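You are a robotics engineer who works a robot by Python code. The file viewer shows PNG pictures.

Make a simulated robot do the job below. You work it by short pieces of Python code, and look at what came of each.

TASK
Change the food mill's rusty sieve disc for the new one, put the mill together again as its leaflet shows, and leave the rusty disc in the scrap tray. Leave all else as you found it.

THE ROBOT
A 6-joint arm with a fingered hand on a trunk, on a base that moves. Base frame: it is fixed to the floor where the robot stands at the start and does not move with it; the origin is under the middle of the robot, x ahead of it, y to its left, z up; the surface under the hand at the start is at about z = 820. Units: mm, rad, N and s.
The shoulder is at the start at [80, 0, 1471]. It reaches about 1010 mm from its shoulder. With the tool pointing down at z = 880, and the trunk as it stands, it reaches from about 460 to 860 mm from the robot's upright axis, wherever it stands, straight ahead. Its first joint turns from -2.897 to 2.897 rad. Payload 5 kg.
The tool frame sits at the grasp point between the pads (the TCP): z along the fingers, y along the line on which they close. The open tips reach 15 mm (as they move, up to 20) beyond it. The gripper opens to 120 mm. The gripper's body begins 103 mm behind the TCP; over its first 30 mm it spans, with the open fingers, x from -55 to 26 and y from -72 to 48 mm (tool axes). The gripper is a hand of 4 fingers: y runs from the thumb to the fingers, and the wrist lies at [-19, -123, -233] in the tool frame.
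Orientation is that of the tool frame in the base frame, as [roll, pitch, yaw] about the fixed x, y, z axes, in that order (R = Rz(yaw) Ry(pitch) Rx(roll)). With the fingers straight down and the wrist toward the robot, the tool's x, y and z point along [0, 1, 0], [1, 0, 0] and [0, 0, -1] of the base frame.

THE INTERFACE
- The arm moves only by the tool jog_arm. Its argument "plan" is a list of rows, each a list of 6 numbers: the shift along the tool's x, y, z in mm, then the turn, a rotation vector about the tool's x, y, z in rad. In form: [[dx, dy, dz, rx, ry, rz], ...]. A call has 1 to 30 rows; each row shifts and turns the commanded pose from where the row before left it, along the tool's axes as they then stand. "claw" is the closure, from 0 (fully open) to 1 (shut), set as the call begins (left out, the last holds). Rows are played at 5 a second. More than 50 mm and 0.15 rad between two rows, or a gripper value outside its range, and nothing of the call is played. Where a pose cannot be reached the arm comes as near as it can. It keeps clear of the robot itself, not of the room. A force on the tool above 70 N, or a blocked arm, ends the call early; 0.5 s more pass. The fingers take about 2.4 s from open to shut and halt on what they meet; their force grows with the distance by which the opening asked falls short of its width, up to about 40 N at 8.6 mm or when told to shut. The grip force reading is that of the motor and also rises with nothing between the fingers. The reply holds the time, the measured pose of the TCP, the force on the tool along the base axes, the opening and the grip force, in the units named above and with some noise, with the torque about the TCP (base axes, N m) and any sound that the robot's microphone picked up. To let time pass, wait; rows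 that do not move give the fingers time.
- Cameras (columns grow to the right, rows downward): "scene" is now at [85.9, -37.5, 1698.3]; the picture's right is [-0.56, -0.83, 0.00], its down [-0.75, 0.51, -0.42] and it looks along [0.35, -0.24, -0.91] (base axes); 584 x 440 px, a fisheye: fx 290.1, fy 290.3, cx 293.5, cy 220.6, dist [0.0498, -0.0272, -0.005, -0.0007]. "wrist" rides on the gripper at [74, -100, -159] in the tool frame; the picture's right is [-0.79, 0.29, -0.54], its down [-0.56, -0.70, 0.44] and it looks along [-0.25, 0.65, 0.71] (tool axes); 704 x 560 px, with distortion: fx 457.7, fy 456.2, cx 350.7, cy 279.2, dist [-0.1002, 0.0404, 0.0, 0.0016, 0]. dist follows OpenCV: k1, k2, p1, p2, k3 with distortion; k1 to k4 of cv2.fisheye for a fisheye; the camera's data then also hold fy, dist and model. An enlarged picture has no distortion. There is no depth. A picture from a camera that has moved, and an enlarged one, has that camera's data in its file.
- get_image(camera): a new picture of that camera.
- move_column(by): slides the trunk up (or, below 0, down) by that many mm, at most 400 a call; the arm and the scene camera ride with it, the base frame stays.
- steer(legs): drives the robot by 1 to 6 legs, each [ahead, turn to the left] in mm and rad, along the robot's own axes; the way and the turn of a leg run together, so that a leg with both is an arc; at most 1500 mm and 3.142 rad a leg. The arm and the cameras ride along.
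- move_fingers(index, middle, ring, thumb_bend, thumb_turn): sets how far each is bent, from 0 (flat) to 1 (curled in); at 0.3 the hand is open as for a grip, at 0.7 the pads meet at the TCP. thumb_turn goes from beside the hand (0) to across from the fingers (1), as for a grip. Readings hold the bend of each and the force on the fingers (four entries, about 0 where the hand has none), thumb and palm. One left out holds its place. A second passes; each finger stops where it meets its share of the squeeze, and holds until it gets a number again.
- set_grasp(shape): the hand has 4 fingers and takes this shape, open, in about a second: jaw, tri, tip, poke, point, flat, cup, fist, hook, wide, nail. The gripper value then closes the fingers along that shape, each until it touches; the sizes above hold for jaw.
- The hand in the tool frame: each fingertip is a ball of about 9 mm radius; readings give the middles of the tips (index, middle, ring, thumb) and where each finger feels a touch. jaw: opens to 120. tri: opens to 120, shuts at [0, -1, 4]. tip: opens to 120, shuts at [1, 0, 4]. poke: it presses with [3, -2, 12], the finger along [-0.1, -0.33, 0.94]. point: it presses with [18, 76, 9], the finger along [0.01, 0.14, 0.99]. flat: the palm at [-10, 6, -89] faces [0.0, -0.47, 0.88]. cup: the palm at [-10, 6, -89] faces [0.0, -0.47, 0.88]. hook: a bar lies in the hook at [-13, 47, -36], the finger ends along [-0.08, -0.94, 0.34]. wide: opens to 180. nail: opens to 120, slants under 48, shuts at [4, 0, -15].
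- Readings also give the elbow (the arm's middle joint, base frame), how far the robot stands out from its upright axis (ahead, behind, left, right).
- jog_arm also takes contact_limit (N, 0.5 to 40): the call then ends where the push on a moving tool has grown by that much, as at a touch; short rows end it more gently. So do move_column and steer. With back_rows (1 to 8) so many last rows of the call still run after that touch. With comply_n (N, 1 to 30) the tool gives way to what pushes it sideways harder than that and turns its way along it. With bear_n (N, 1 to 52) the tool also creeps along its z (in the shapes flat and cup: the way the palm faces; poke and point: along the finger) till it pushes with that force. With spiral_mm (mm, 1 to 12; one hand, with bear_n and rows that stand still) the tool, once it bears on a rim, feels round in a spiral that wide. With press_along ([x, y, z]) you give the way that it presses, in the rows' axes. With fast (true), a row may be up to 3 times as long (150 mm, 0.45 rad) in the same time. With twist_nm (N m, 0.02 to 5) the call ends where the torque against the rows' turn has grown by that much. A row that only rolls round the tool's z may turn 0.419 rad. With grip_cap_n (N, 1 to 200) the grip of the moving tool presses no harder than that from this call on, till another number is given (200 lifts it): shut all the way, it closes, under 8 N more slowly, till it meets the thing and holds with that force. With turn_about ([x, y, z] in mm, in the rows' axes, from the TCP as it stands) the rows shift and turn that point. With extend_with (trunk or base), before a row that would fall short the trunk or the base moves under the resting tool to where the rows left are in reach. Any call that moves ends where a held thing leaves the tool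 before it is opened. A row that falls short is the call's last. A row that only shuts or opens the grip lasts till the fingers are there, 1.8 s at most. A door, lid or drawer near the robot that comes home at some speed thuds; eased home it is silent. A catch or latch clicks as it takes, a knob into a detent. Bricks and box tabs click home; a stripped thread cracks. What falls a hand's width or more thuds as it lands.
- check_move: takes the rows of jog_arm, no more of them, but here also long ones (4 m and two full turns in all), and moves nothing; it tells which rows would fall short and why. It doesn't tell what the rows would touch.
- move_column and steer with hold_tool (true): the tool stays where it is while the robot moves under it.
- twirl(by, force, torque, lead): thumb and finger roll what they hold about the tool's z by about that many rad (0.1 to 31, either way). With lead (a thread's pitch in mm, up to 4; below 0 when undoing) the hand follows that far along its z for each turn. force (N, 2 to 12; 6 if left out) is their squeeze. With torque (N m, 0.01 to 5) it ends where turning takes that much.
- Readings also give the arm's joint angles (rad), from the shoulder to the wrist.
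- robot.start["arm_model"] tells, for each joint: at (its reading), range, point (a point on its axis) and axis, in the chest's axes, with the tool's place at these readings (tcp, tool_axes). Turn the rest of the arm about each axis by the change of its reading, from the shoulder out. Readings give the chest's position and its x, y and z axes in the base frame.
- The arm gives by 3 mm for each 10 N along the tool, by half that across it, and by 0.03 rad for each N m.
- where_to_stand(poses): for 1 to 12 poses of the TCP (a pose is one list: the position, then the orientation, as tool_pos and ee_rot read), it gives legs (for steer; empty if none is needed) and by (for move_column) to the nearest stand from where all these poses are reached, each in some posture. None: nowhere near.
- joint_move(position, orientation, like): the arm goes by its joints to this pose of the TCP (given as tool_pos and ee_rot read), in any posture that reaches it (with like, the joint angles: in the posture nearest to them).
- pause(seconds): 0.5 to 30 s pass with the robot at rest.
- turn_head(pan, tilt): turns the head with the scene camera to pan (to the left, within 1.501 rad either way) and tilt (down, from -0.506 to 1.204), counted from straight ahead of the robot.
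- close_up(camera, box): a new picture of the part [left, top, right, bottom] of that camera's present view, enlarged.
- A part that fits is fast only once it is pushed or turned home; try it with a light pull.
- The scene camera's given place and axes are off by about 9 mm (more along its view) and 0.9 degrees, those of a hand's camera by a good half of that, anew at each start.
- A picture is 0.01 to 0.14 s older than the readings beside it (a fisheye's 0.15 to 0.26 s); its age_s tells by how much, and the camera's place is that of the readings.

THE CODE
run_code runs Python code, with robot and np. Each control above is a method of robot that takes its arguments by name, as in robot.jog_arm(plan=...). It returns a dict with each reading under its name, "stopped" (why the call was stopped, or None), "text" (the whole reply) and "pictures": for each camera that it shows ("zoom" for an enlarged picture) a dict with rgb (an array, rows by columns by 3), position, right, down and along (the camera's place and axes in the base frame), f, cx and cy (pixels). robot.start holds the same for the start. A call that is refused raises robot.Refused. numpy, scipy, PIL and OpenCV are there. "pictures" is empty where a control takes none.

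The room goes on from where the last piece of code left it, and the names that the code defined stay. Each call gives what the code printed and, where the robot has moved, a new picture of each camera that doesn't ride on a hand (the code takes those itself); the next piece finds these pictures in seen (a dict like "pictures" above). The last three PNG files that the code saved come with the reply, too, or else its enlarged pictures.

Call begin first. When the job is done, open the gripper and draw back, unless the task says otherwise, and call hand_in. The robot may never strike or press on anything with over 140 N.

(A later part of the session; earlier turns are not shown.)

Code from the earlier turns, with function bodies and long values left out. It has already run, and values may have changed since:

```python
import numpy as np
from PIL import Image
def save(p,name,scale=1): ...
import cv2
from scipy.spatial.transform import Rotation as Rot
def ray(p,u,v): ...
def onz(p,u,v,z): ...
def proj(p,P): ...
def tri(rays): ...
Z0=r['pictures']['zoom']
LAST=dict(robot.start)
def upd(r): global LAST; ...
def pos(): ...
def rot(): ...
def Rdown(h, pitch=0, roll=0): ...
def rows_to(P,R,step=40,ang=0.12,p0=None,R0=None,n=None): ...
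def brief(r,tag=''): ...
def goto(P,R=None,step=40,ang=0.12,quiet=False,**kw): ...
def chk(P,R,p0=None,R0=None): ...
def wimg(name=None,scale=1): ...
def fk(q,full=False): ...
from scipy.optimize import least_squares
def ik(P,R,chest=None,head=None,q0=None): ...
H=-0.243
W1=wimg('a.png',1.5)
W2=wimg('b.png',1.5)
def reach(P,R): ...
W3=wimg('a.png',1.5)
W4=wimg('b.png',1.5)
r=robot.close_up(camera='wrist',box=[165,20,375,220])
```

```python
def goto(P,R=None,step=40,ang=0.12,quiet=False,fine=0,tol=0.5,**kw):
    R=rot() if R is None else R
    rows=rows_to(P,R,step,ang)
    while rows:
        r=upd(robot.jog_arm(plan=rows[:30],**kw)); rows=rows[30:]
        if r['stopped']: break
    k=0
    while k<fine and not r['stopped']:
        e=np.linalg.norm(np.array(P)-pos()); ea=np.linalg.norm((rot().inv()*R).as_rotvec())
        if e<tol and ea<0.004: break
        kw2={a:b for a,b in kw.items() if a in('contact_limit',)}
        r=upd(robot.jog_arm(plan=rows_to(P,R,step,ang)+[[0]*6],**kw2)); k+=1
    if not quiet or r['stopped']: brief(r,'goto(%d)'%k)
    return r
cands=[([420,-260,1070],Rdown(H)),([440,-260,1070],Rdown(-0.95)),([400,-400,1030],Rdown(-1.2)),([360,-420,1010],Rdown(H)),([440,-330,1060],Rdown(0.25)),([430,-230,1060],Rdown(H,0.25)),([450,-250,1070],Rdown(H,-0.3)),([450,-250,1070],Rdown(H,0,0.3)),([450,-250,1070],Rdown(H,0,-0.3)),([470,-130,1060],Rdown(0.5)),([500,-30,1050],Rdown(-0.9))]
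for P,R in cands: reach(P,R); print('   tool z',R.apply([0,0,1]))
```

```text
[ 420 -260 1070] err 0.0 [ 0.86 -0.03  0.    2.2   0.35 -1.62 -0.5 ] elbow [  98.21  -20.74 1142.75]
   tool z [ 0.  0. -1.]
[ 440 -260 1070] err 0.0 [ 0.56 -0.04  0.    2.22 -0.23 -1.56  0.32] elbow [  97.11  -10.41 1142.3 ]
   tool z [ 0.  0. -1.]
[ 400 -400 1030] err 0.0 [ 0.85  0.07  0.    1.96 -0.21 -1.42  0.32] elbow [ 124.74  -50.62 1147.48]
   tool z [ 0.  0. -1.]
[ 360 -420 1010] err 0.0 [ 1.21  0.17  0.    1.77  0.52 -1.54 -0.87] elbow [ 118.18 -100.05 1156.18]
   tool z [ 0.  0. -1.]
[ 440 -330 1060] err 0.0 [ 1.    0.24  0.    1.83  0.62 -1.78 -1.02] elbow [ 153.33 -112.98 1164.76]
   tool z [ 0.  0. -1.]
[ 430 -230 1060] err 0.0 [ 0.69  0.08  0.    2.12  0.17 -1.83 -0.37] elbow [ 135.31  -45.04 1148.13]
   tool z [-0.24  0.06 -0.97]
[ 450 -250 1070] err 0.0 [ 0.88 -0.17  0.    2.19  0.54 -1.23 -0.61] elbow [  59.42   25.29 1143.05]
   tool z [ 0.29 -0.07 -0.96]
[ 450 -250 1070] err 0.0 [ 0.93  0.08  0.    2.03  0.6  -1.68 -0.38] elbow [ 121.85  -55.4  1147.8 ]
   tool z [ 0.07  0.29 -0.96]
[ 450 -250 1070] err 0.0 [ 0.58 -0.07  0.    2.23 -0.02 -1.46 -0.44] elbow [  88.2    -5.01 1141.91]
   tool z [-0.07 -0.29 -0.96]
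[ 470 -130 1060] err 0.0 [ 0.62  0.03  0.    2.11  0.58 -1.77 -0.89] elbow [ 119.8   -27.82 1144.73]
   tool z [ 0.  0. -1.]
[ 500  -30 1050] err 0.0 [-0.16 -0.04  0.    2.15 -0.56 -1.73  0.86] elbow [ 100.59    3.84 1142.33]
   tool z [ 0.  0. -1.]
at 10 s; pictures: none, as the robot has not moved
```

```python
VIEWS=[]
order=[0,1,2,3,4,5,6,7,8,9,10]
for i in order:
    P,R=cands[i]
    r=goto(P,R,fine=1)
    upd(robot.pause(seconds=0.5))
    VIEWS.append(wimg())
def montage(ps,name,cols=3,sc=0.75):
    ims=[cv2.resize(p['rgb'] if isinstance(p,dict) else p,None,fx=sc,fy=sc,interpolation=cv2.INTER_AREA) for p in ps]
    h=max(i.shape[0] for i in ims);w=max(i.shape[1] for i in ims)
    rows=(len(ims)+cols-1)//cols
    M=np.zeros((rows*h,cols*w,3),np.uint8)
    for k,i in enumerate(ims): M[(k//cols)*h:(k//cols)*h+i.shape[0],(k%cols)*w:(k%cols)*w+i.shape[1]]=i
    Image.fromarray(M).save(name)
montage(VIEWS[:6],'a.png');montage(VIEWS[6:],'b.png')
```

```text
goto(1) t 11.6 pos [421.6, -260.5, 1070.0] rot [-3.139, 0.004, 1.326] F [-0.6, 0.3, 1.1] M [-0.02, -0.01, 0.01] w 120.0 ff 0.0 stopped None
goto(1) t 14.3 pos [439.4, -261.3, 1069.8] rot [3.139, 0.001, 0.621] F [-0.2, 0.7, 0.2] M [-0.01, -0.02, 0.01] w 120.0 ff 0.1 stopped None
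goto(1) t 16.8 pos [400.4, -400.2, 1031.4] rot [-3.139, 0.001, 0.37] F [-0.5, 0.4, 0.5] M [0.02, -0.02, -0.01] w 120.0 ff 0.0 stopped None
goto(1) t 20.0 pos [358.1, -418.1, 1012.0] rot [-3.137, -0.001, 1.329] F [-0.2, -0.4, 0.3] M [0.01, 0.01, 0.02] w 120.0 ff 0.0 stopped None
goto(1) t 22.4 pos [438.5, -330.8, 1059.4] rot [3.135, -0.007, 1.82] F [-1.1, -0.1, 0.4] M [0.0, 0.02, 0.0] w 120.0 ff 0.1 stopped None
goto(1) t 24.8 pos [431.4, -230.6, 1060.3] rot [-2.889, -0.003, 1.332] F [0.8, 0.7, -0.4] M [0.01, 0.02, 0.04] w 120.0 ff 0.1 stopped None
goto(1) t 27.4 pos [451.7, -250.0, 1068.5] rot [2.845, 0.003, 1.328] F [-0.4, -0.6, -0.3] M [0.0, 0.0, 0.03] w 120.0 ff 0.0 stopped None
goto(1) t 29.7 pos [451.4, -249.1, 1067.4] rot [3.14, -0.306, 1.332] F [-0.7, 0.1, 0.4] M [0.02, 0.03, 0.02] w 120.0 ff 0.1 stopped None
goto(1) t 32.3 pos [450.8, -248.8, 1069.2] rot [-3.14, 0.3, 1.33] F [0.1, 0.0, 0.5] M [-0.02, 0.02, 0.05] w 120.0 ff 0.1 stopped None
goto(1) t 35.2 pos [470.4, -129.7, 1059.6] rot [3.141, 0.002, 2.068] F [0.4, -0.1, 0.2] M [0.01, 0.03, 0.01] w 120.0 ff 0.0 stopped None
goto(1) t 39.2 pos [501.0, -30.9, 1051.4] rot [3.141, -0.003, 0.675] F [-0.5, -0.1, -0.2] M [-0.02, 0.0, 0.02] w 120.0 ff 0.0 stopped None
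at 40 s; pictures: scene, a.png, b.png
```

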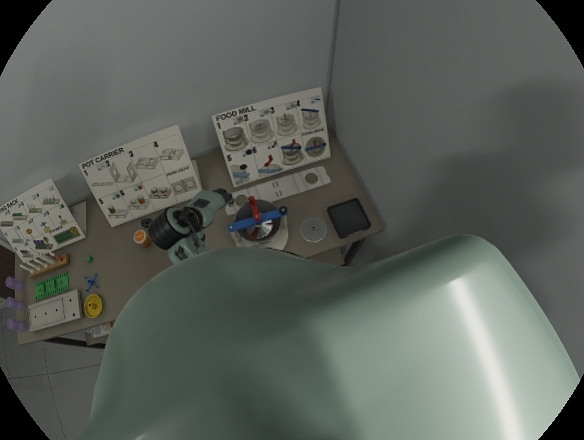

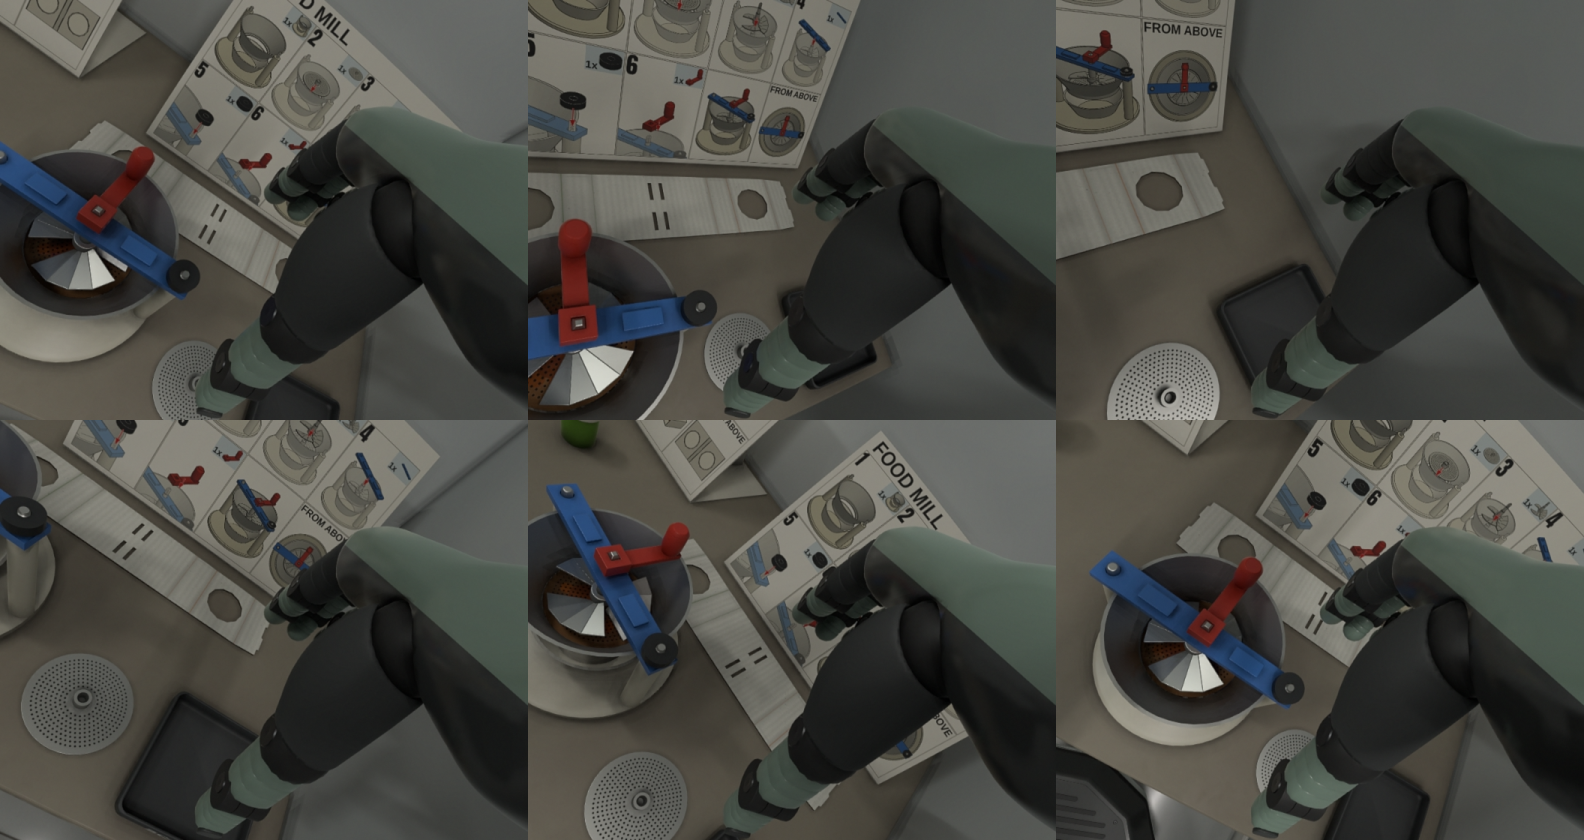

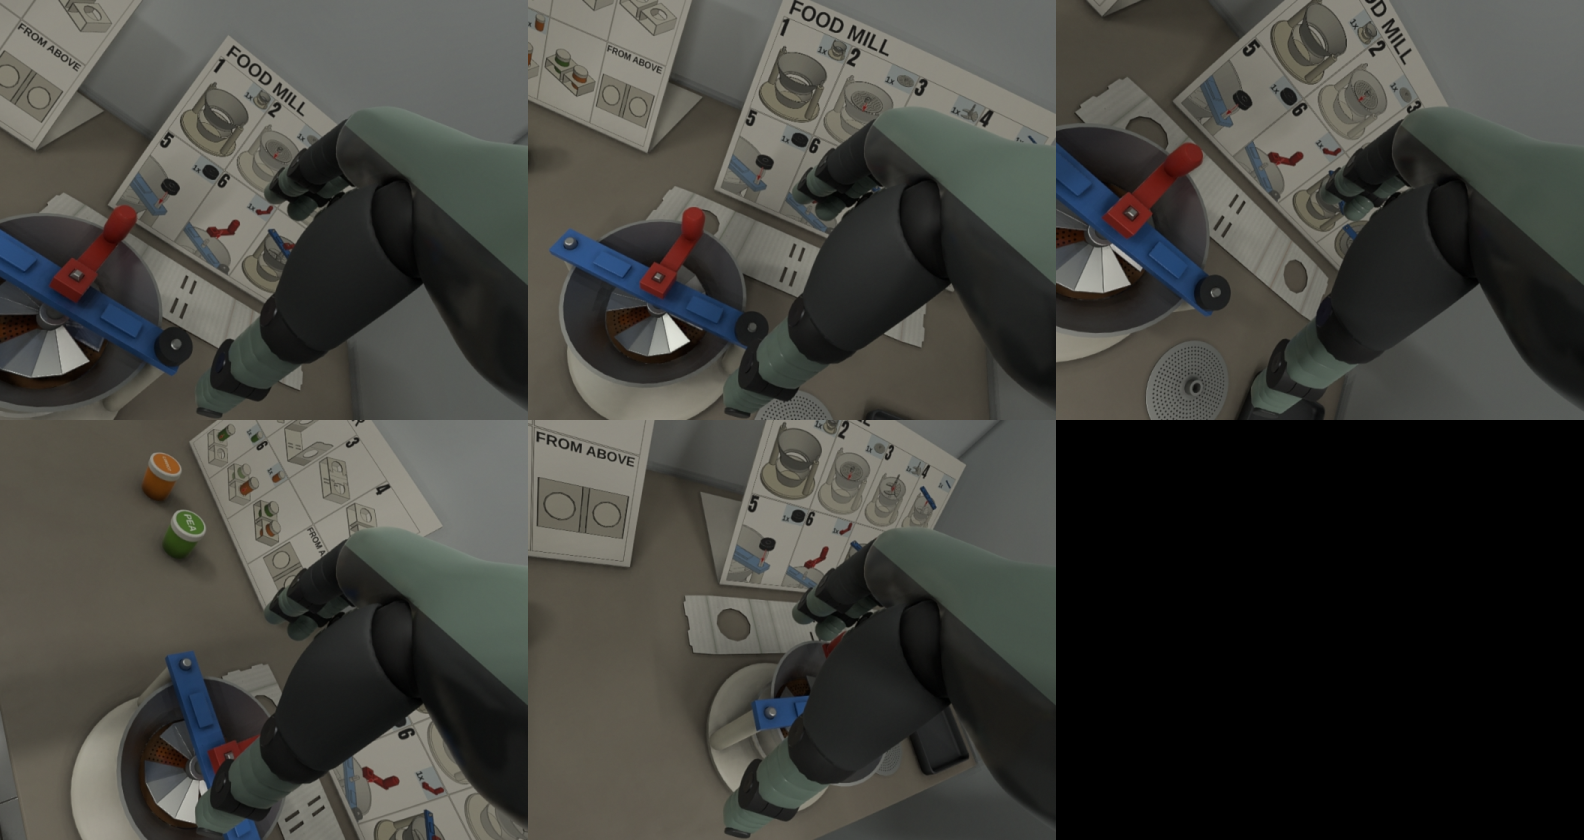

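```python
ALLV=VIEWS+[W1,W2,W3,W4]
# hand mask from temporal stability
stack=np.stack([cv2.GaussianBlur(v['rgb'],(5,5),0).astype(float) for v in ALLV])
mask=np.full((560,704),255,np.uint8)
poly=np.array([[345,250],[400,185],[460,135],[540,135],[704,185],[704,560],[600,500],[555,400],[440,490],[360,545],[290,560],[250,560],[250,500],[300,440],[350,370],[375,300]])
cv2.fillPoly(mask,[poly],0)
sift=cv2.SIFT_create(nfeatures=3000,contrastThreshold=0.015)
KP=[]
for v in ALLV:
    g=cv2.cvtColor(v['rgb'],cv2.COLOR_RGB2GRAY)
    g=cv2.resize(g,None,fx=2,fy=2,interpolation=cv2.INTER_CUBIC)
    k,d=sift.detectAndCompute(g,cv2.resize(mask,None,fx=2,fy=2))
    KP.append((np.array([[(x.pt[0]+0.5)/2-0.5-0.125,(x.pt[1]+0.5)/2-0.5-0.125] for x in k]),d))
print([len(k[0]) for k in KP])
Kw=np.array([[457.7,0,350.7],[0,456.2,279.2],[0,0,1]]);Dw=np.array(W1['dist'],float)
def und(pts): return cv2.undistortPointsIter(np.array(pts,float).reshape(-1,1,2),Kw,Dw,None,None,(3,100,1e-10))[:,0]
def camR(p):
    M=np.stack([p['right'],p['down'],p['along']],1).astype(float);U,_,Vt=np.linalg.svd(M);return U@Vt
bf=cv2.BFMatcher()
pairs=[]
for i in range(len(ALLV)):
  for j in range(i+1,len(ALLV)):
    m=bf.knnMatch(KP[i][1],KP[j][1],k=2)
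    g=[(a.queryIdx,a.trainIdx) for a,b in m if a.distance<0.7*b.distance]
    if len(g)<8: continue
    g=np.array(g);a=und(KP[i][0][g[:,0]]);b=und(KP[j][0][g[:,1]])
    pairs.append((i,j,np.c_[a,np.ones(len(a))],np.c_[b,np.ones(len(b))]))
print(len(pairs),sum(len(p[2]) for p in pairs))
def campose(p,x):
    R=camR(p);return np.array(p['position'])+R@x[:3],R@Rot.from_rotvec(x[3:6]).as_matrix()
def res(x,pairs,ret=False):
    C=[campose(v,x) for v in ALLV];out=[]
    for i,j,a,b in pairs:
        da=a@C[i][1].T;db=b@C[j][1].T;t=C[j][0]-C[i][0];t=t/np.linalg.norm(t)
        na=np.cross(t,da);nb=np.cross(t,db)
        e=np.sum(na*db,1)/np.sqrt(np.sum(na**2,1)+np.sum(nb**2,1))*457
        out.append(e)
    return out if ret else np.concatenate(out)
x=np.zeros(6)
print('before',np.median(np.abs(res(x,pairs))))
s=least_squares(res,x,args=(pairs,),loss='cauchy',f_scale=2,x_scale=[1,1,1,.002,.002,.002])
s=least_squares(res,s.x,args=(pairs,),loss='cauchy',f_scale=0.4,x_scale=[1,1,1,.002,.002,.002])
print(s.x[:3],np.degrees(s.x[3:]),np.median(np.abs(res(s.x,pairs))))
XC=s.x.copy()
for (i,j,a,b),e in list(zip(pairs,res(XC,pairs,True)))[:40]: print(i,j,len(e),'%.2f %.2f'%(np.median(e),np.median(np.abs(e))),end=' | ')
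```

```text
[2528, 2617, 2756, 2834, 2707, 2241, 2478, 2425, 2723, 2435, 2499, 2448, 2332, 2457, 2683]
105 25011
before 2.007151736855034
[ 3.8   2.63 -6.07] [-0.35 -0.34  0.3 ] 1.1029367797112548
0 1 229 0.84 2.32 | 0 2 92 -104.91 104.91 | 0 3 200 0.30 28.88 | 0 4 326 -1.19 1.28 | 0 5 417 0.72 0.95 | 0 6 427 0.58 0.65 | 0 7 443 -0.64 1.03 | 0 8 429 0.68 0.80 | 0 9 192 0.28 17.27 | 0 10 241 0.12 0.26 | 0 11 83 117.69 118.07 | 0 12 320 0.74 0.82 | 0 13 550 -0.15 0.27 | 0 14 444 0.18 0.35 | 1 2 192 -0.12 0.62 | 1 3 314 1.28 1.38 | 1 4 151 0.11 27.12 | 1 5 270 0.20 0.86 | 1 6 202 0.90 1.62 | 1 7 222 -0.65 25.75 | 1 8 262 -0.32 0.61 | 1 9 143 0.20 28.69 | 1 10 183 -1.08 4.04 | 1 11 158 14.91 49.48 | 1 12 179 27.96 56.04 | 1 13 198 0.96 1.25 | 1 14 259 0.45 0.60 | 2 3 194 1.19 1.76 | 2 4 158 -33.64 37.70 | 2 5 122 -12.10 27.66 | 2 6 96 -223.08 223.08 | 2 7 142 -83.83 85.00 | 2 8 97 -25.61 32.34 | 2 9 76 -132.57 132.57 | 2 10 76 -11.12 11.74 | 2 11 94 2.87 61.33 | 2 12 144 -27.33 71.99 | 2 13 95 0.12 27.25 | 2 14 148 0.22 26.05 | 3 4 198 6.59 25.73 |
at 40 s; pictures: none, as the robot has not moved
```

```python
E=res(XC,pairs,True)
p2=[]
for (i,j,a,b),e in zip(pairs,E):
    k=(np.abs(e)<6)&(np.linalg.norm(a-b,axis=1)*457>6)
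    if k.sum()>=15:
        ii=np.where(k)[0]; 
        if len(ii)>80: ii=np.random.RandomState(0).choice(ii,80,replace=False)
        p2.append((i,j,a[ii],b[ii]))
print(len(p2),sum(len(p[2]) for p in p2))
s=least_squares(res,XC,args=(p2,),loss='cauchy',f_scale=0.7,x_scale=[1,1,1,.002,.002,.002])
print(s.x[:3],np.degrees(s.x[3:]),np.median(np.abs(res(s.x,p2))))
NV=len(ALLV)
def res2(y,sp=0.5,sa=0.0015):
    x=y[:6];d=y[6:].reshape(NV,6)
    C=[campose(v,x+d[k]) for k,v in enumerate(ALLV)];out=[]
    for i,j,a,b in p2:
        da=a@C[i][1].T;db=b@C[j][1].T;t=C[j][0]-C[i][0];t=t/np.linalg.norm(t)
        na=np.cross(t,da);nb=np.cross(t,db)
        e=np.sum(na*db,1)/np.sqrt(np.sum(na**2,1)+np.sum(nb**2,1))*457/0.25
        out.append(np.sign(e)*np.sqrt(np.log1p(e*e)))
    return np.r_[np.concatenate(out),(d[:,:3]/sp).ravel(),(d[:,3:]/sa).ravel()]
s2=least_squares(res2,np.r_[s.x,np.zeros(6*NV)],x_scale=[1,1,1,.002,.002,.002]*(NV+1),max_nfev=40)
y=s2.x;print(y[:3],np.degrees(y[3:6]));D=y[6:].reshape(NV,6);print(np.c_[D[:,:3],np.degrees(D[:,3:])])
e=s2.fun[:-6*NV];print(np.median(np.sqrt(np.expm1(e*e)))*0.25)
```

```text
97 6900
[ 3.37  2.37 -6.16] [-0.34 -0.29  0.29] 0.5777648678365171
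[ 3.01  3.37 -6.87] [-0.11 -0.13  0.31]
[[-0.59  0.1   0.38 -0.08  0.01 -0.06]
 [ 0.38  0.07 -0.71  0.06  0.02  0.08]
 [ 0.01 -0.44  0.28  0.21  0.02  0.03]
 [-0.3  -0.03  0.04 -0.01 -0.03 -0.02]
 [ 0.14 -1.23  0.    0.05 -0.05 -0.04]
 [ 0.05  0.16 -0.44 -0.07  0.05 -0.02]
 [ 0.19 -0.52 -0.69 -0.05 -0.11  0.04]
 [ 0.12 -0.14  0.65  0.06  0.04  0.06]
 [-0.11  0.33 -0.49 -0.08  0.14  0.02]
 [-0.27  0.56  0.08 -0.02  0.08  0.03]
 [-0.72 -0.17 -0.03 -0.09 -0.04 -0.11]
 [ 0.55 -0.45 -0.08 -0.01 -0.07 -0.05]
 [ 0.35  0.87  0.28  0.03 -0.02  0.01]
 [-0.2   0.31 -0.12 -0.03 -0.06 -0.02]
 [ 0.41  0.58  0.84  0.02  0.02  0.06]]
0.13237777526081884
at 40 s; pictures: none, as the robot has not moved
```

```python
XC=y[:6].copy()
def cal(p,d=None):
    q=dict(p);o,R=campose(p,XC if d is None else XC+d)
    q['position']=o;q['right']=R[:,0];q['down']=R[:,1];q['along']=R[:,2];return q
CV=[cal(v,D[k]) for k,v in enumerate(ALLV)]
def ortho(p,c,z,half,res=0.25,h=None,interp=cv2.INTER_CUBIC):
    # top view of plane z; up = heading h, 
    h=H if h is None else h
    n=int(2*half/res);a=(np.arange(n)-n/2+0.5)*res
    fw=np.array([np.cos(h),np.sin(h)]);rt=np.array([np.sin(h),-np.cos(h)])
    U,V=np.meshgrid(a,a)
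    XY=np.array(c[:2])+U[...,None]*rt-V[...,None]*fw
    P=np.c_[XY.reshape(-1,2),np.full(n*n,z)]
    uv=projf(p,P).reshape(n,n,2).astype(np.float32)
    return cv2.remap(p['rgb'],uv[...,0],uv[...,1],interp)
def projf(p,P):
    P=np.atleast_2d(np.array(P,float))-np.array(p['position'])
    X=P@np.array(p['right']);Y=P@np.array(p['down']);Z=P@np.array(p['along'])
    x=X/Z;y=Y/Z;m=p.get('model')
    if m=='radial':
        k1,k2,p1,p2,k3=p['dist'];r2=x*x+y*y;s=1+k1*r2+k2*r2*r2+k3*r2**3
        x,y=x*s+2*p1*x*y+p2*(r2+2*x*x),y*s+p1*(r2+2*y*y)+2*p2*x*y
    elif m=='fisheye':
        k=p['dist'];r=np.sqrt(x*x+y*y)+1e-12;t=np.arctan(r);td=t*(1+k[0]*t**2+k[1]*t**4+k[2]*t**6+k[3]*t**8);x,y=x*td/r,y*td/r
    return np.stack([x*p['f']+p['cx'],y*p.get('fy',p['f'])+p['cy']],1)
def gam(im,g=0.6): return (255*(im/255.)**g).astype(np.uint8)
def grid(im,res,stepmm=5):
    im=im.copy();n=im.shape[0];c=n/2-0.5
    ov=im.copy()
    for k in range(-40,41):
        t=int(round(c+k*stepmm/res))
        if 0<=t<n:
            col=(255,255,0) if k==0 else (0,255,255)
            cv2.line(ov,(t,0),(t,n),col,1);cv2.line(ov,(0,t),(n,t),col,1)
    return cv2.addWeighted(im,0.7,ov,0.3,0)
m=lambda u,v,k: (u-528*(k%3))/0.75
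pts={'pinL':[(4,(566,71)),(5,(1112-1056,568-420)),(7,(569-528,242)),(9,(186,663-420)),(10,(771-528,712-420))],
'stud':[(0,(184,275)),(1,(700-528,307)),(3,(23,511-420)),(4,(660-528,648-420)),(5,(1289-1056,688-420)),(6,(173,344)),(7,(751-528,327)),(8,(1215-1056,293))],
'shaft':[(0,(98,210)),(1,(578-528,323)),(4,(613-528,555-420)),(5,(1207-1056,625-420)),(6,(76,274)),(7,(658-528,277)),(8,(1131-1056,213))],
'knob':[(0,(143,157)),(1,(574-528,232)),(4,(678-528,532-420)),(5,(1250-1056,567-420)),(6,(124,217)),(7,(694-528,217)),(8,(1191-1056,154))],
'hub':[(2,(1169-1056,397)),(3,(82,697-420)),(4,(641-528,801-420)),(8,(1195-1056,387))]}
pts['pinL'][0]=(4,(566-528,491-420))
F={}
for n,l in pts.items():
    X,e=tri([ray(CV[k],u/0.75,v/0.75) for k,(u,v) in l]);F[n]=X;print(n,X,np.array(e))
ims=[]
for n in ('pinL','stud','shaft','hub'):
    l=[k for k,_ in pts[n]][:6]
    row=[grid(gam(ortho(CV[k],F[n],F[n][2],20,res=0.16)),0.16) for k in l]
    ims+=row+[np.zeros_like(row[0])]*(6-len(row))
montage(ims,'a.png',cols=6,sc=1)
```

```text
pinL [498.38 -77.16 955.06] [0.59 0.26 0.35 0.46 0.47]
stud [ 449.92 -246.14  963.19] [0.26 0.25 0.69 0.63 0.24 1.37 0.33 0.62]
shaft [ 475.27 -162.25  971.84] [0.38 0.08 0.25 0.28 0.45 0.46 0.26]
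knob [ 531.13 -178.18  987.54] [0.47 0.46 0.49 0.78 0.78 0.63 0.99]
hub [ 383.89 -330.54  829.02] [0.29 0.67 0.95 0.07]
at 40 s; pictures: a.png
```

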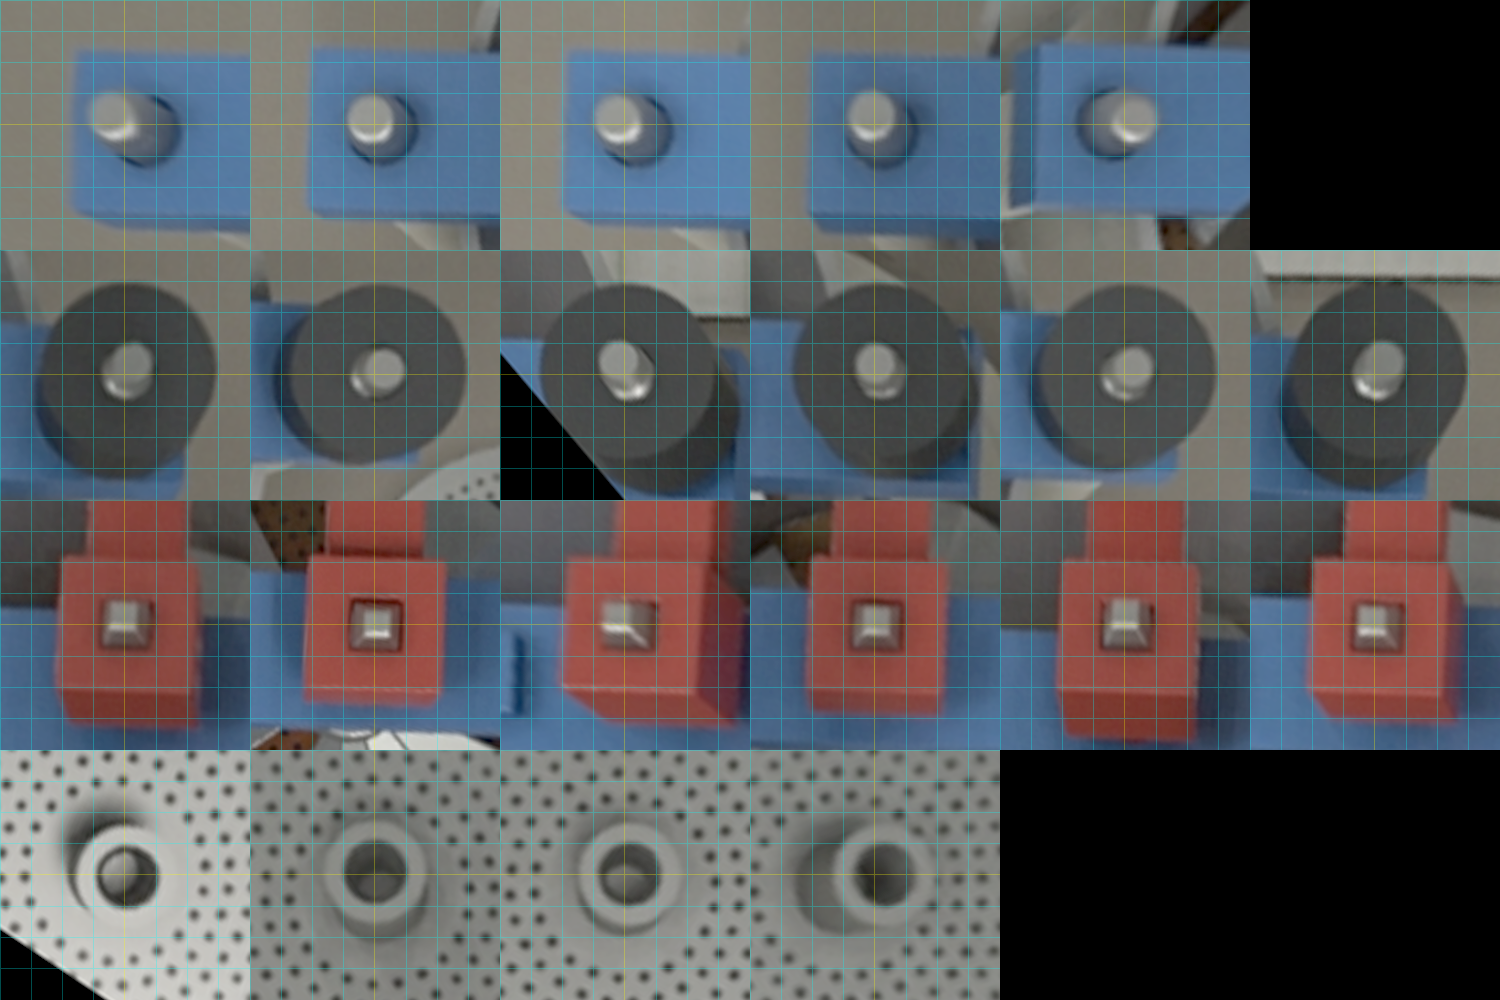

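```python
def sweep(views,c,half,zs,res=0.5,rmin=0):
    sc=[]
    for z in zs:
        ims=[cv2.cvtColor(ortho(v,c,z,half,res),cv2.COLOR_RGB2GRAY).astype(float) for v in views]
        ims=[cv2.GaussianBlur(i,(0,0),0.8)-cv2.GaussianBlur(i,(0,0),4) for i in ims]
        n=ims[0].shape[0];a=(np.arange(n)-n/2+.5)*res;rr=np.hypot(*np.meshgrid(a,a));k=(rr>=rmin)&(rr<=half)
        A=np.array([(i[k]-i[k].mean())/(i[k].std()+1e-6) for i in ims]);C=A@A.T/k.sum();m=len(views)
        sc.append((C.sum()-m)/(m*m-m))
    k=int(np.argmax(sc));return float(zs[k]),round(sc[k],2)
cs=onz(CV[3],133/.75,(540-420)/.75,815);print(cs)
print('card',sweep([CV[k] for k in (0,1,3,4,6,7,8)],cs,25,np.arange(800,830,0.5)))
print('newdisc',sweep([CV[k] for k in (2,3,4,8)],F['hub'],40,np.arange(805,830,0.5),rmin=17))
print('nut top',sweep([CV[k] for k in (0,1,3,4,5,6,8)],F['stud'],18,np.arange(950,970,0.5),rmin=8))
print('crank top',sweep([CV[k] for k in (0,1,4,5,6,7,8)],F['shaft'],13,np.arange(960,980,0.5),rmin=3))
print('bar top',sweep([CV[k] for k in (4,5,7,9,10)],F['pinL'],18,np.arange(940,960,0.5),rmin=9))
ims=[grid(gam(ortho(CV[5],F['shaft'],950,115,res=0.3)),0.3,10),grid(gam(ortho(CV[7],F['shaft'],950,115,res=0.3)),0.3,10)]
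montage(ims,'a.png',cols=2,sc=1)
ims=[grid(gam(ortho(CV[3],F['hub'],816,60,res=0.16)),0.16,10),grid(gam(ortho(CV[2],F['hub'],816,60,res=0.16)),0.16,10)]
montage(ims,'b.png',cols=2,sc=1)
```

```text
[ 607.53 -313.6   815.  ]
card (820.5, np.float64(0.99))
newdisc (819.5, np.float64(0.7))
nut top (961.0, np.float64(0.46))
crank top (972.0, np.float64(0.74))
bar top (953.0, np.float64(0.37))
at 40 s; pictures: a.png, b.png
```

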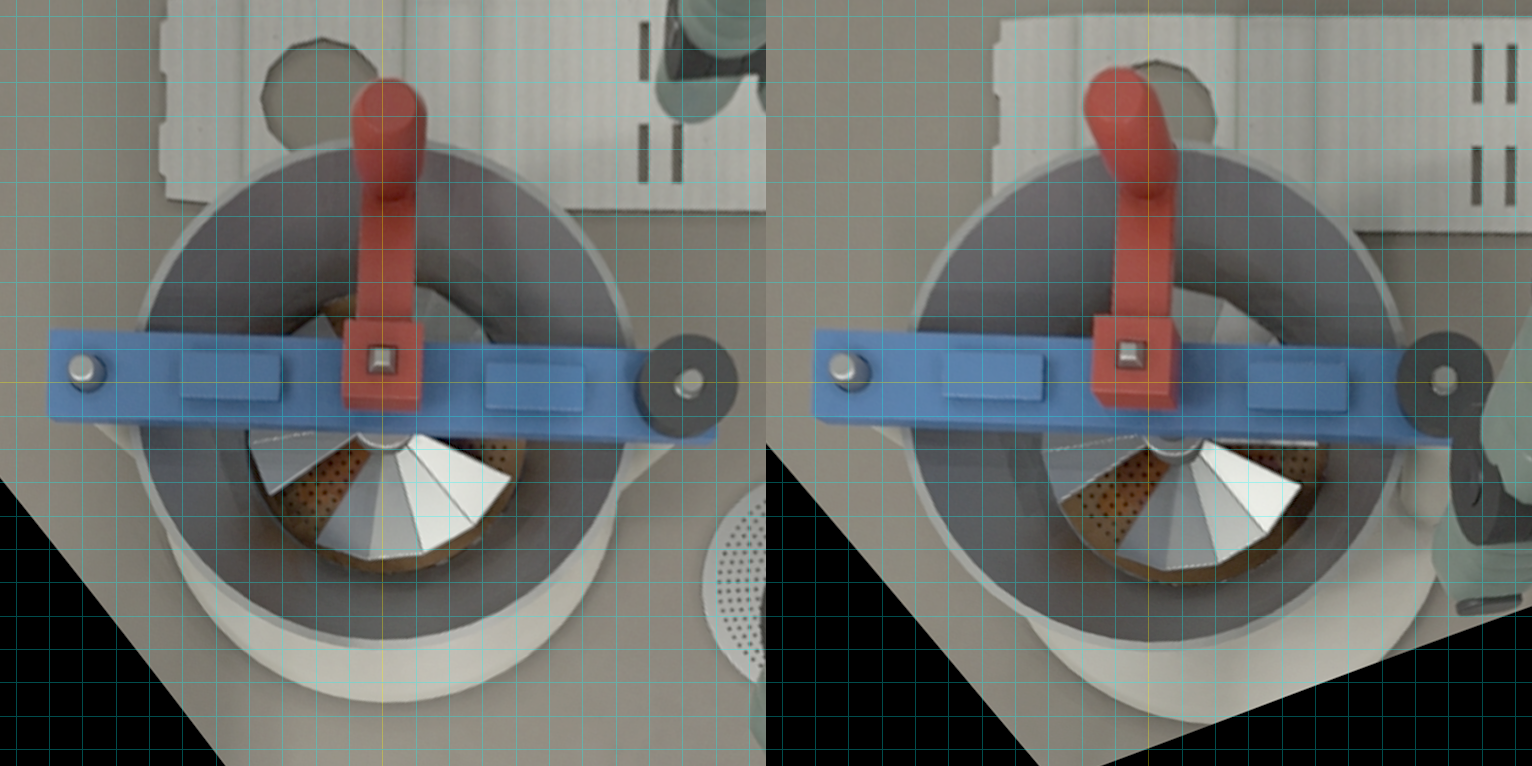

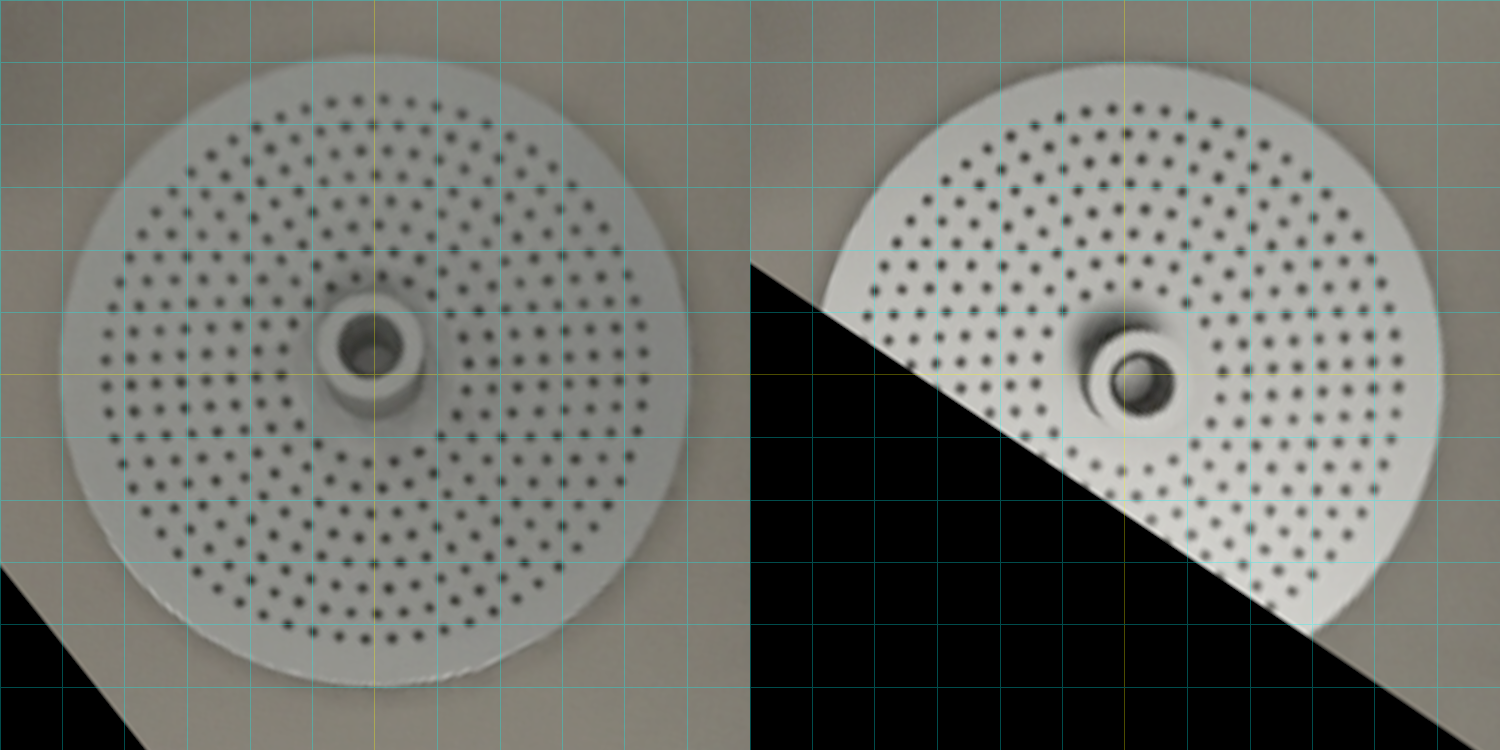

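```python
HM=-0.279
goto([520,60,1000],Rdown(H),fine=1)
Z6=[0.]*6
def claw(c,n=4,**kw):
    r=upd(robot.jog_arm(plan=[Z6]*n,claw=float(c),**kw)); return r
SH={};pics=[]
for sh in ('tip','tri','nail'):
    r=upd(robot.set_grasp(shape=sh)); print(sh,r['width'],r['bend'],r['fingertips'])
    for c in (0.3,0.5,0.6,0.7,0.8,0.9,1.0):
        r=claw(c,5); print('  ',c,r['width'],r['finger_force'],r['bend'],r['fingertips']); SH[(sh,c)]=r['fingertips']
        if c in(0.6,0.8): pics.append(wimg())
montage([gam(p['rgb']) for p in pics],'a.png',cols=2,sc=0.9)
r=robot.close_up(camera='scene',box=[130,180,230,280]); save(r['pictures']['zoom'],'b.png',1.3)
```

```text
goto(1) t 41.8 pos [521.1, 60.5, 1000.1] rot [3.138, 0.0, 1.322] F [0.8, -0.4, 0.1] M [0.0, 0.01, 0.04] w 120.0 ff 0.1 stopped None
tip 112.8 [0.31, 0.92, 0.93, 0.3, 0.97] [[-0.3, 68.6, 2.2], [-10.9, -3.6, -53.2], [-33.3, -9.5, -60.2], [-0.2, -69.9, 2.7]]
   0.3 84.8 0.0 [0.41, 0.93, 0.95, 0.43, 0.99] [[0.0, 51.2, 4.6], [-12.5, -4.5, -55.0], [-33.1, -7.9, -66.0], [-0.7, -52.0, 3.8]]
   0.5 60.7 0.1 [0.49, 0.93, 0.95, 0.49, 1.0] [[-0.3, 38.9, 5.8], [-12.5, -4.5, -55.0], [-33.1, -8.3, -64.8], [0.2, -41.0, 3.1]]
   0.6 46.0 0.0 [0.54, 0.93, 0.95, 0.56, 1.0] [[-0.9, 33.3, 4.1], [-12.0, -4.2, -54.7], [-33.1, -8.3, -64.8], [0.5, -33.3, 3.9]]
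   0.7 35.6 0.1 [0.57, 0.93, 0.95, 0.57, 1.0] [[1.9, 27.1, 5.8], [-12.0, -4.2, -54.7], [-32.7, -7.6, -66.1], [0.2, -28.4, 3.1]]
   0.8 21.3 0.2 [0.61, 0.93, 0.95, 0.63, 1.0] [[0.8, 21.3, 5.4], [-12.0, -4.2, -54.7], [-32.7, -7.6, -66.1], [-0.1, -21.6, 4.1]]
   0.9 12.1 0.1 [0.66, 0.93, 0.95, 0.66, 1.0] [[1.9, 14.0, 4.4], [-12.1, -3.9, -54.5], [-32.4, -8.4, -65.0], [-0.3, -15.6, 3.0]]
   1.0 0.0 39.8 [0.7, 1.0, 1.0, 0.72, 1.0] [[3.0, 4.7, 4.7], [-11.1, -3.6, -68.0], [-33.0, -6.1, -76.9], [-2.2, -4.3, 1.3]]
tri 109.7 [0.33, 0.36, 0.96, 0.33, 0.99] [[7.9, 62.0, 6.6], [-12.3, 58.9, 6.2], [-32.5, -8.8, -65.8], [1.2, -61.9, 4.5]]
   0.3 83.8 0.1 [0.42, 0.42, 0.95, 0.43, 0.99] [[11.1, 51.4, 5.6], [-10.8, 50.6, 4.2], [-33.1, -8.1, -65.5], [0.6, -52.1, 2.8]]
   0.5 59.6 0.0 [0.5, 0.5, 0.95, 0.5, 1.0] [[11.6, 38.5, 4.9], [-10.9, 39.3, 3.7], [-33.1, -8.1, -65.5], [-0.3, -40.2, 2.4]]
   0.6 46.8 0.1 [0.54, 0.54, 0.95, 0.55, 1.0] [[10.9, 32.9, 4.8], [-11.6, 33.0, 4.9], [-33.3, -7.8, -65.6], [-0.1, -33.8, 3.6]]
   0.7 37.8 0.1 [0.58, 0.58, 0.95, 0.57, 1.0] [[10.9, 26.8, 5.1], [-11.1, 28.2, 5.3], [-33.5, -7.7, -65.0], [0.1, -28.1, 3.2]]
   0.8 25.2 0.1 [0.62, 0.62, 0.95, 0.62, 1.0] [[11.3, 20.6, 4.4], [-11.0, 20.9, 5.5], [-33.5, -7.7, -65.0], [-0.1, -21.2, 2.5]]
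   0.9 11.2 0.0 [0.65, 0.66, 0.95, 0.66, 1.0] [[10.6, 14.5, 5.9], [-11.6, 15.3, 4.7], [-33.8, -8.2, -65.9], [-0.7, -15.7, 4.2]]
   1.0 0.1 39.9 [0.71, 0.71, 1.0, 0.71, 1.0] [[10.6, 3.5, 3.8], [-12.7, 2.3, 4.1], [-32.8, -6.1, -76.1], [0.3, -2.4, 1.8]]
nail 111.6 [0.32, 0.92, 0.95, 0.32, 0.98] [[2.4, 66.0, 4.0], [-12.1, -6.1, -53.9], [-33.1, -8.4, -65.7], [0.5, -61.9, 5.1]]
   0.3 83.5 0.2 [0.42, 0.93, 0.95, 0.42, 0.99] [[0.0, 51.3, 5.1], [-11.3, -5.1, -54.7], [-33.1, -8.4, -65.7], [-0.5, -52.1, 4.1]]
   0.5 60.3 0.0 [0.54, 0.93, 0.95, 0.43, 1.0] [[0.2, 39.1, -4.9], [-10.9, -4.7, -54.9], [-32.5, -8.4, -65.1], [-0.9, -40.3, -6.7]]
   0.6 48.3 0.1 [0.63, 0.93, 0.95, 0.43, 1.0] [[1.7, 32.5, -14.7], [-10.4, -5.1, -55.6], [-32.5, -8.4, -65.1], [1.7, -33.8, -16.3]]
   0.7 36.1 0.0 [0.7, 0.93, 0.95, 0.48, 1.0] [[2.8, 26.8, -14.5], [-12.4, -5.1, -55.0], [-32.9, -8.1, -66.0], [2.9, -28.2, -16.1]]
   0.8 23.7 0.1 [0.72, 0.93, 0.95, 0.48, 1.0] [[3.8, 20.5, -15.8], [-12.0, -3.9, -55.3], [-32.9, -8.4, -64.6], [2.9, -22.1, -16.5]]
   0.9 10.7 0.0 [0.73, 0.93, 0.95, 0.48, 1.0] [[5.3, 14.8, -14.6], [-12.0, -3.9, -55.3], [-33.5, -7.9, -66.0], [2.6, -15.7, -15.5]]
   1.0 0.1 40.3 [0.76, 1.0, 1.0, 0.55, 1.0] [[6.0, 5.9, -15.3], [-10.9, -3.9, -68.0], [-33.3, -7.1, -75.2], [3.5, -6.7, -17.0]]
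at 85 s; pictures: scene, a.png, b.png
```

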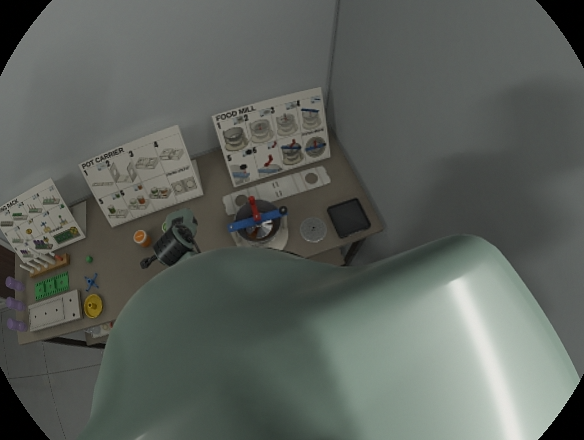

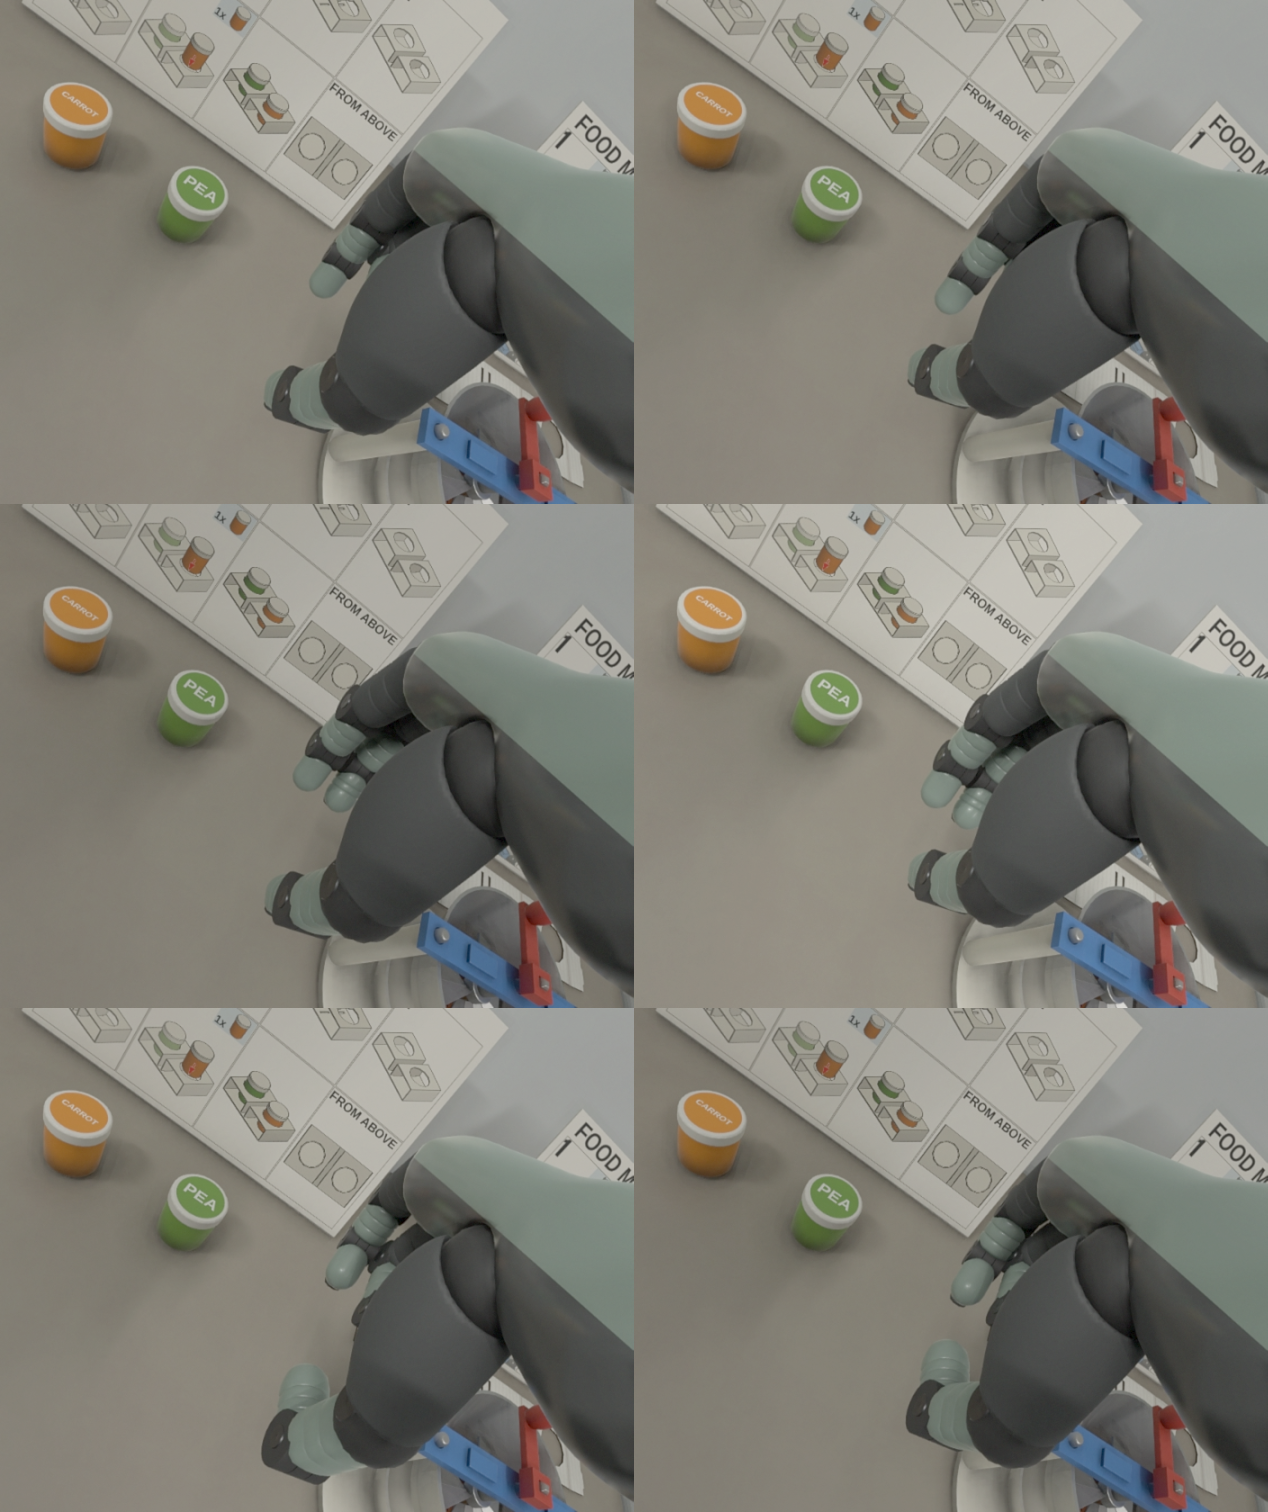

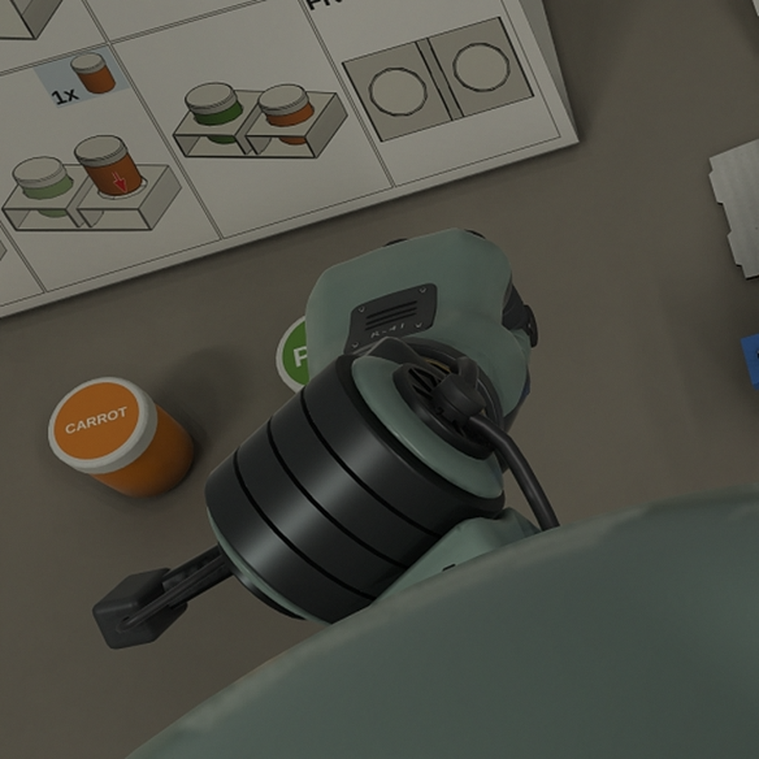

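```python
def draw_tips(p,tips,ids=(0,3)):
    q=cal(p);im=gam(p['rgb']).copy();im=cv2.resize(im,None,fx=2,fy=2,interpolation=cv2.INTER_CUBIC)
    for i in ids:
        P=p['tp']+p['tR'].apply(tips[i]);uv=projf(q,P)[0];d=np.linalg.norm(P-q['position'])
        cv2.circle(im,(int(uv[0]*2+.5),int(uv[1]*2+.5)),int(2*457*9/d),(255,0,0),1)
    return im[400:1000,500:1100]
montage([draw_tips(pics[1],SH[('tip',0.8)]),draw_tips(pics[3],SH[('tri',0.8)],(0,1,3)),draw_tips(pics[5],SH[('nail',0.8)])],'a.png',cols=3,sc=0.9)
for cz in (1550,1560):
  for z in (972,1000,1020):
    for h in (HM-np.pi/2,HM+np.pi/2):
        q,e,pts=ik([475,-162,z],Rdown(h),chest=[0,0,cz]);print(cz,z,round(h,2),'%.1f'%e,q,pts[3])
for P in ([520,30,828],[560,100,828],[500,150,828],[385,-330,828],[348,-462,835]):
    for h in (HM,-1.0,-1.85): 
        q,e,pts=ik(P,Rdown(h),chest=[0,0,1550]);print(P,h,'%.1f'%e,q)
```

```text
1550 972 -1.85 0.0 [ 0.09  0.09  0.    1.76 -0.68 -1.9   1.54] [ 154.26   -7.02 1147.96]
1550 972 1.29 0.0 [ 0.65  0.24  0.    1.56  0.66 -1.98 -1.72] [ 188.25  -81.41 1164.17]
1550 1000 -1.85 0.0 [ 0.09  0.1   0.    1.83 -0.7  -1.97  1.49] [ 159.9    -7.55 1149.06]
1550 1000 1.29 7.1 [ 0.65  0.24  0.    1.64  0.68 -2.01 -1.67] [ 187.1   -80.63 1163.69]
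1550 1020 -1.85 0.7 [ 0.09  0.11  0.    1.87 -0.71 -2.01  1.45] [ 164.46   -7.99 1150.  ]
1550 1020 1.29 17.0 [ 0.65  0.23  0.    1.7   0.7  -2.01 -1.63] [ 183.45  -78.17 1162.19]
1560 972 -1.85 0.0 [ 0.09  0.09  0.    1.74 -0.67 -1.88  1.56] [ 152.76   -6.88 1157.69]
1560 972 1.29 0.0 [ 0.65  0.24  0.    1.54  0.65 -1.95 -1.74] [ 187.43  -80.8  1173.82]
1560 1000 -1.85 0.0 [ 0.09  0.1   0.    1.81 -0.69 -1.94  1.51] [ 157.64   -7.34 1158.61]
1560 1000 1.29 1.9 [ 0.65  0.25  0.    1.61  0.67 -2.01 -1.69] [ 189.06  -82.03 1174.53]
1560 1020 -1.85 0.0 [ 0.09  0.11  0.    1.85 -0.7  -1.99  1.47] [ 162.44   -7.79 1159.58]
1560 1020 1.29 12.1 [ 0.65  0.23  0.    1.67  0.69 -2.01 -1.65] [ 185.22  -79.34 1172.9 ]
[520, 30, 828] -0.279 0.0 [-0.14 -0.13  0.    1.57 -0.33 -0.87  0.56]
[520, 30, 828] -1.0 0.0 [-0.33  0.02  0.    1.42 -0.65 -1.32  1.46]
[520, 30, 828] -1.85 0.0 [-0.32  0.3   0.    1.05 -0.53 -1.73  2.19]
[560, 100, 828] -0.279 0.0 [-0.31  0.01  0.    1.43 -0.43 -0.93  0.76]
[560, 100, 828] -1.0 0.0 [-0.45  0.19  0.    1.21 -0.66 -1.36  1.58]
[560, 100, 828] -1.85 0.0 [-0.42  0.53  0.    0.67 -0.48 -1.65  2.35]
[500, 150, 828] -0.279 0.0 [-0.51 -0.08  0.    1.53 -0.52 -1.02  0.97]
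[500, 150, 828] -1.0 0.0 [-0.62  0.12  0.    1.3  -0.65 -1.48  1.7 ]
[500, 150, 828] -1.85 0.0 [-0.56  0.41  0.    0.88 -0.42 -1.78  2.43]
[385, -330, 828] -0.279 0.0 [ 1.05 -0.02  0.    1.46  0.52 -1.01 -0.95]
[385, -330, 828] -1.0 0.0 [ 0.82 -0.11  0.    1.56 -0.15 -0.82  0.25]
[385, -330, 828] -1.85 0.0 [ 0.57  0.03  0.    1.41 -0.64 -1.29  1.41]
[348, -462, 835] -0.279 0.0 [ 1.26  0.26  0.    1.13  0.6  -1.08 -1.19]
[348, -462, 835] -1.0 0.0 [ 1.11  0.1   0.    1.34  0.09 -0.8  -0.15]
[348, -462, 835] -1.85 0.0 [ 0.88  0.18  0.    1.24 -0.59 -1.1   1.16]
at 85 s; pictures: a.png
```

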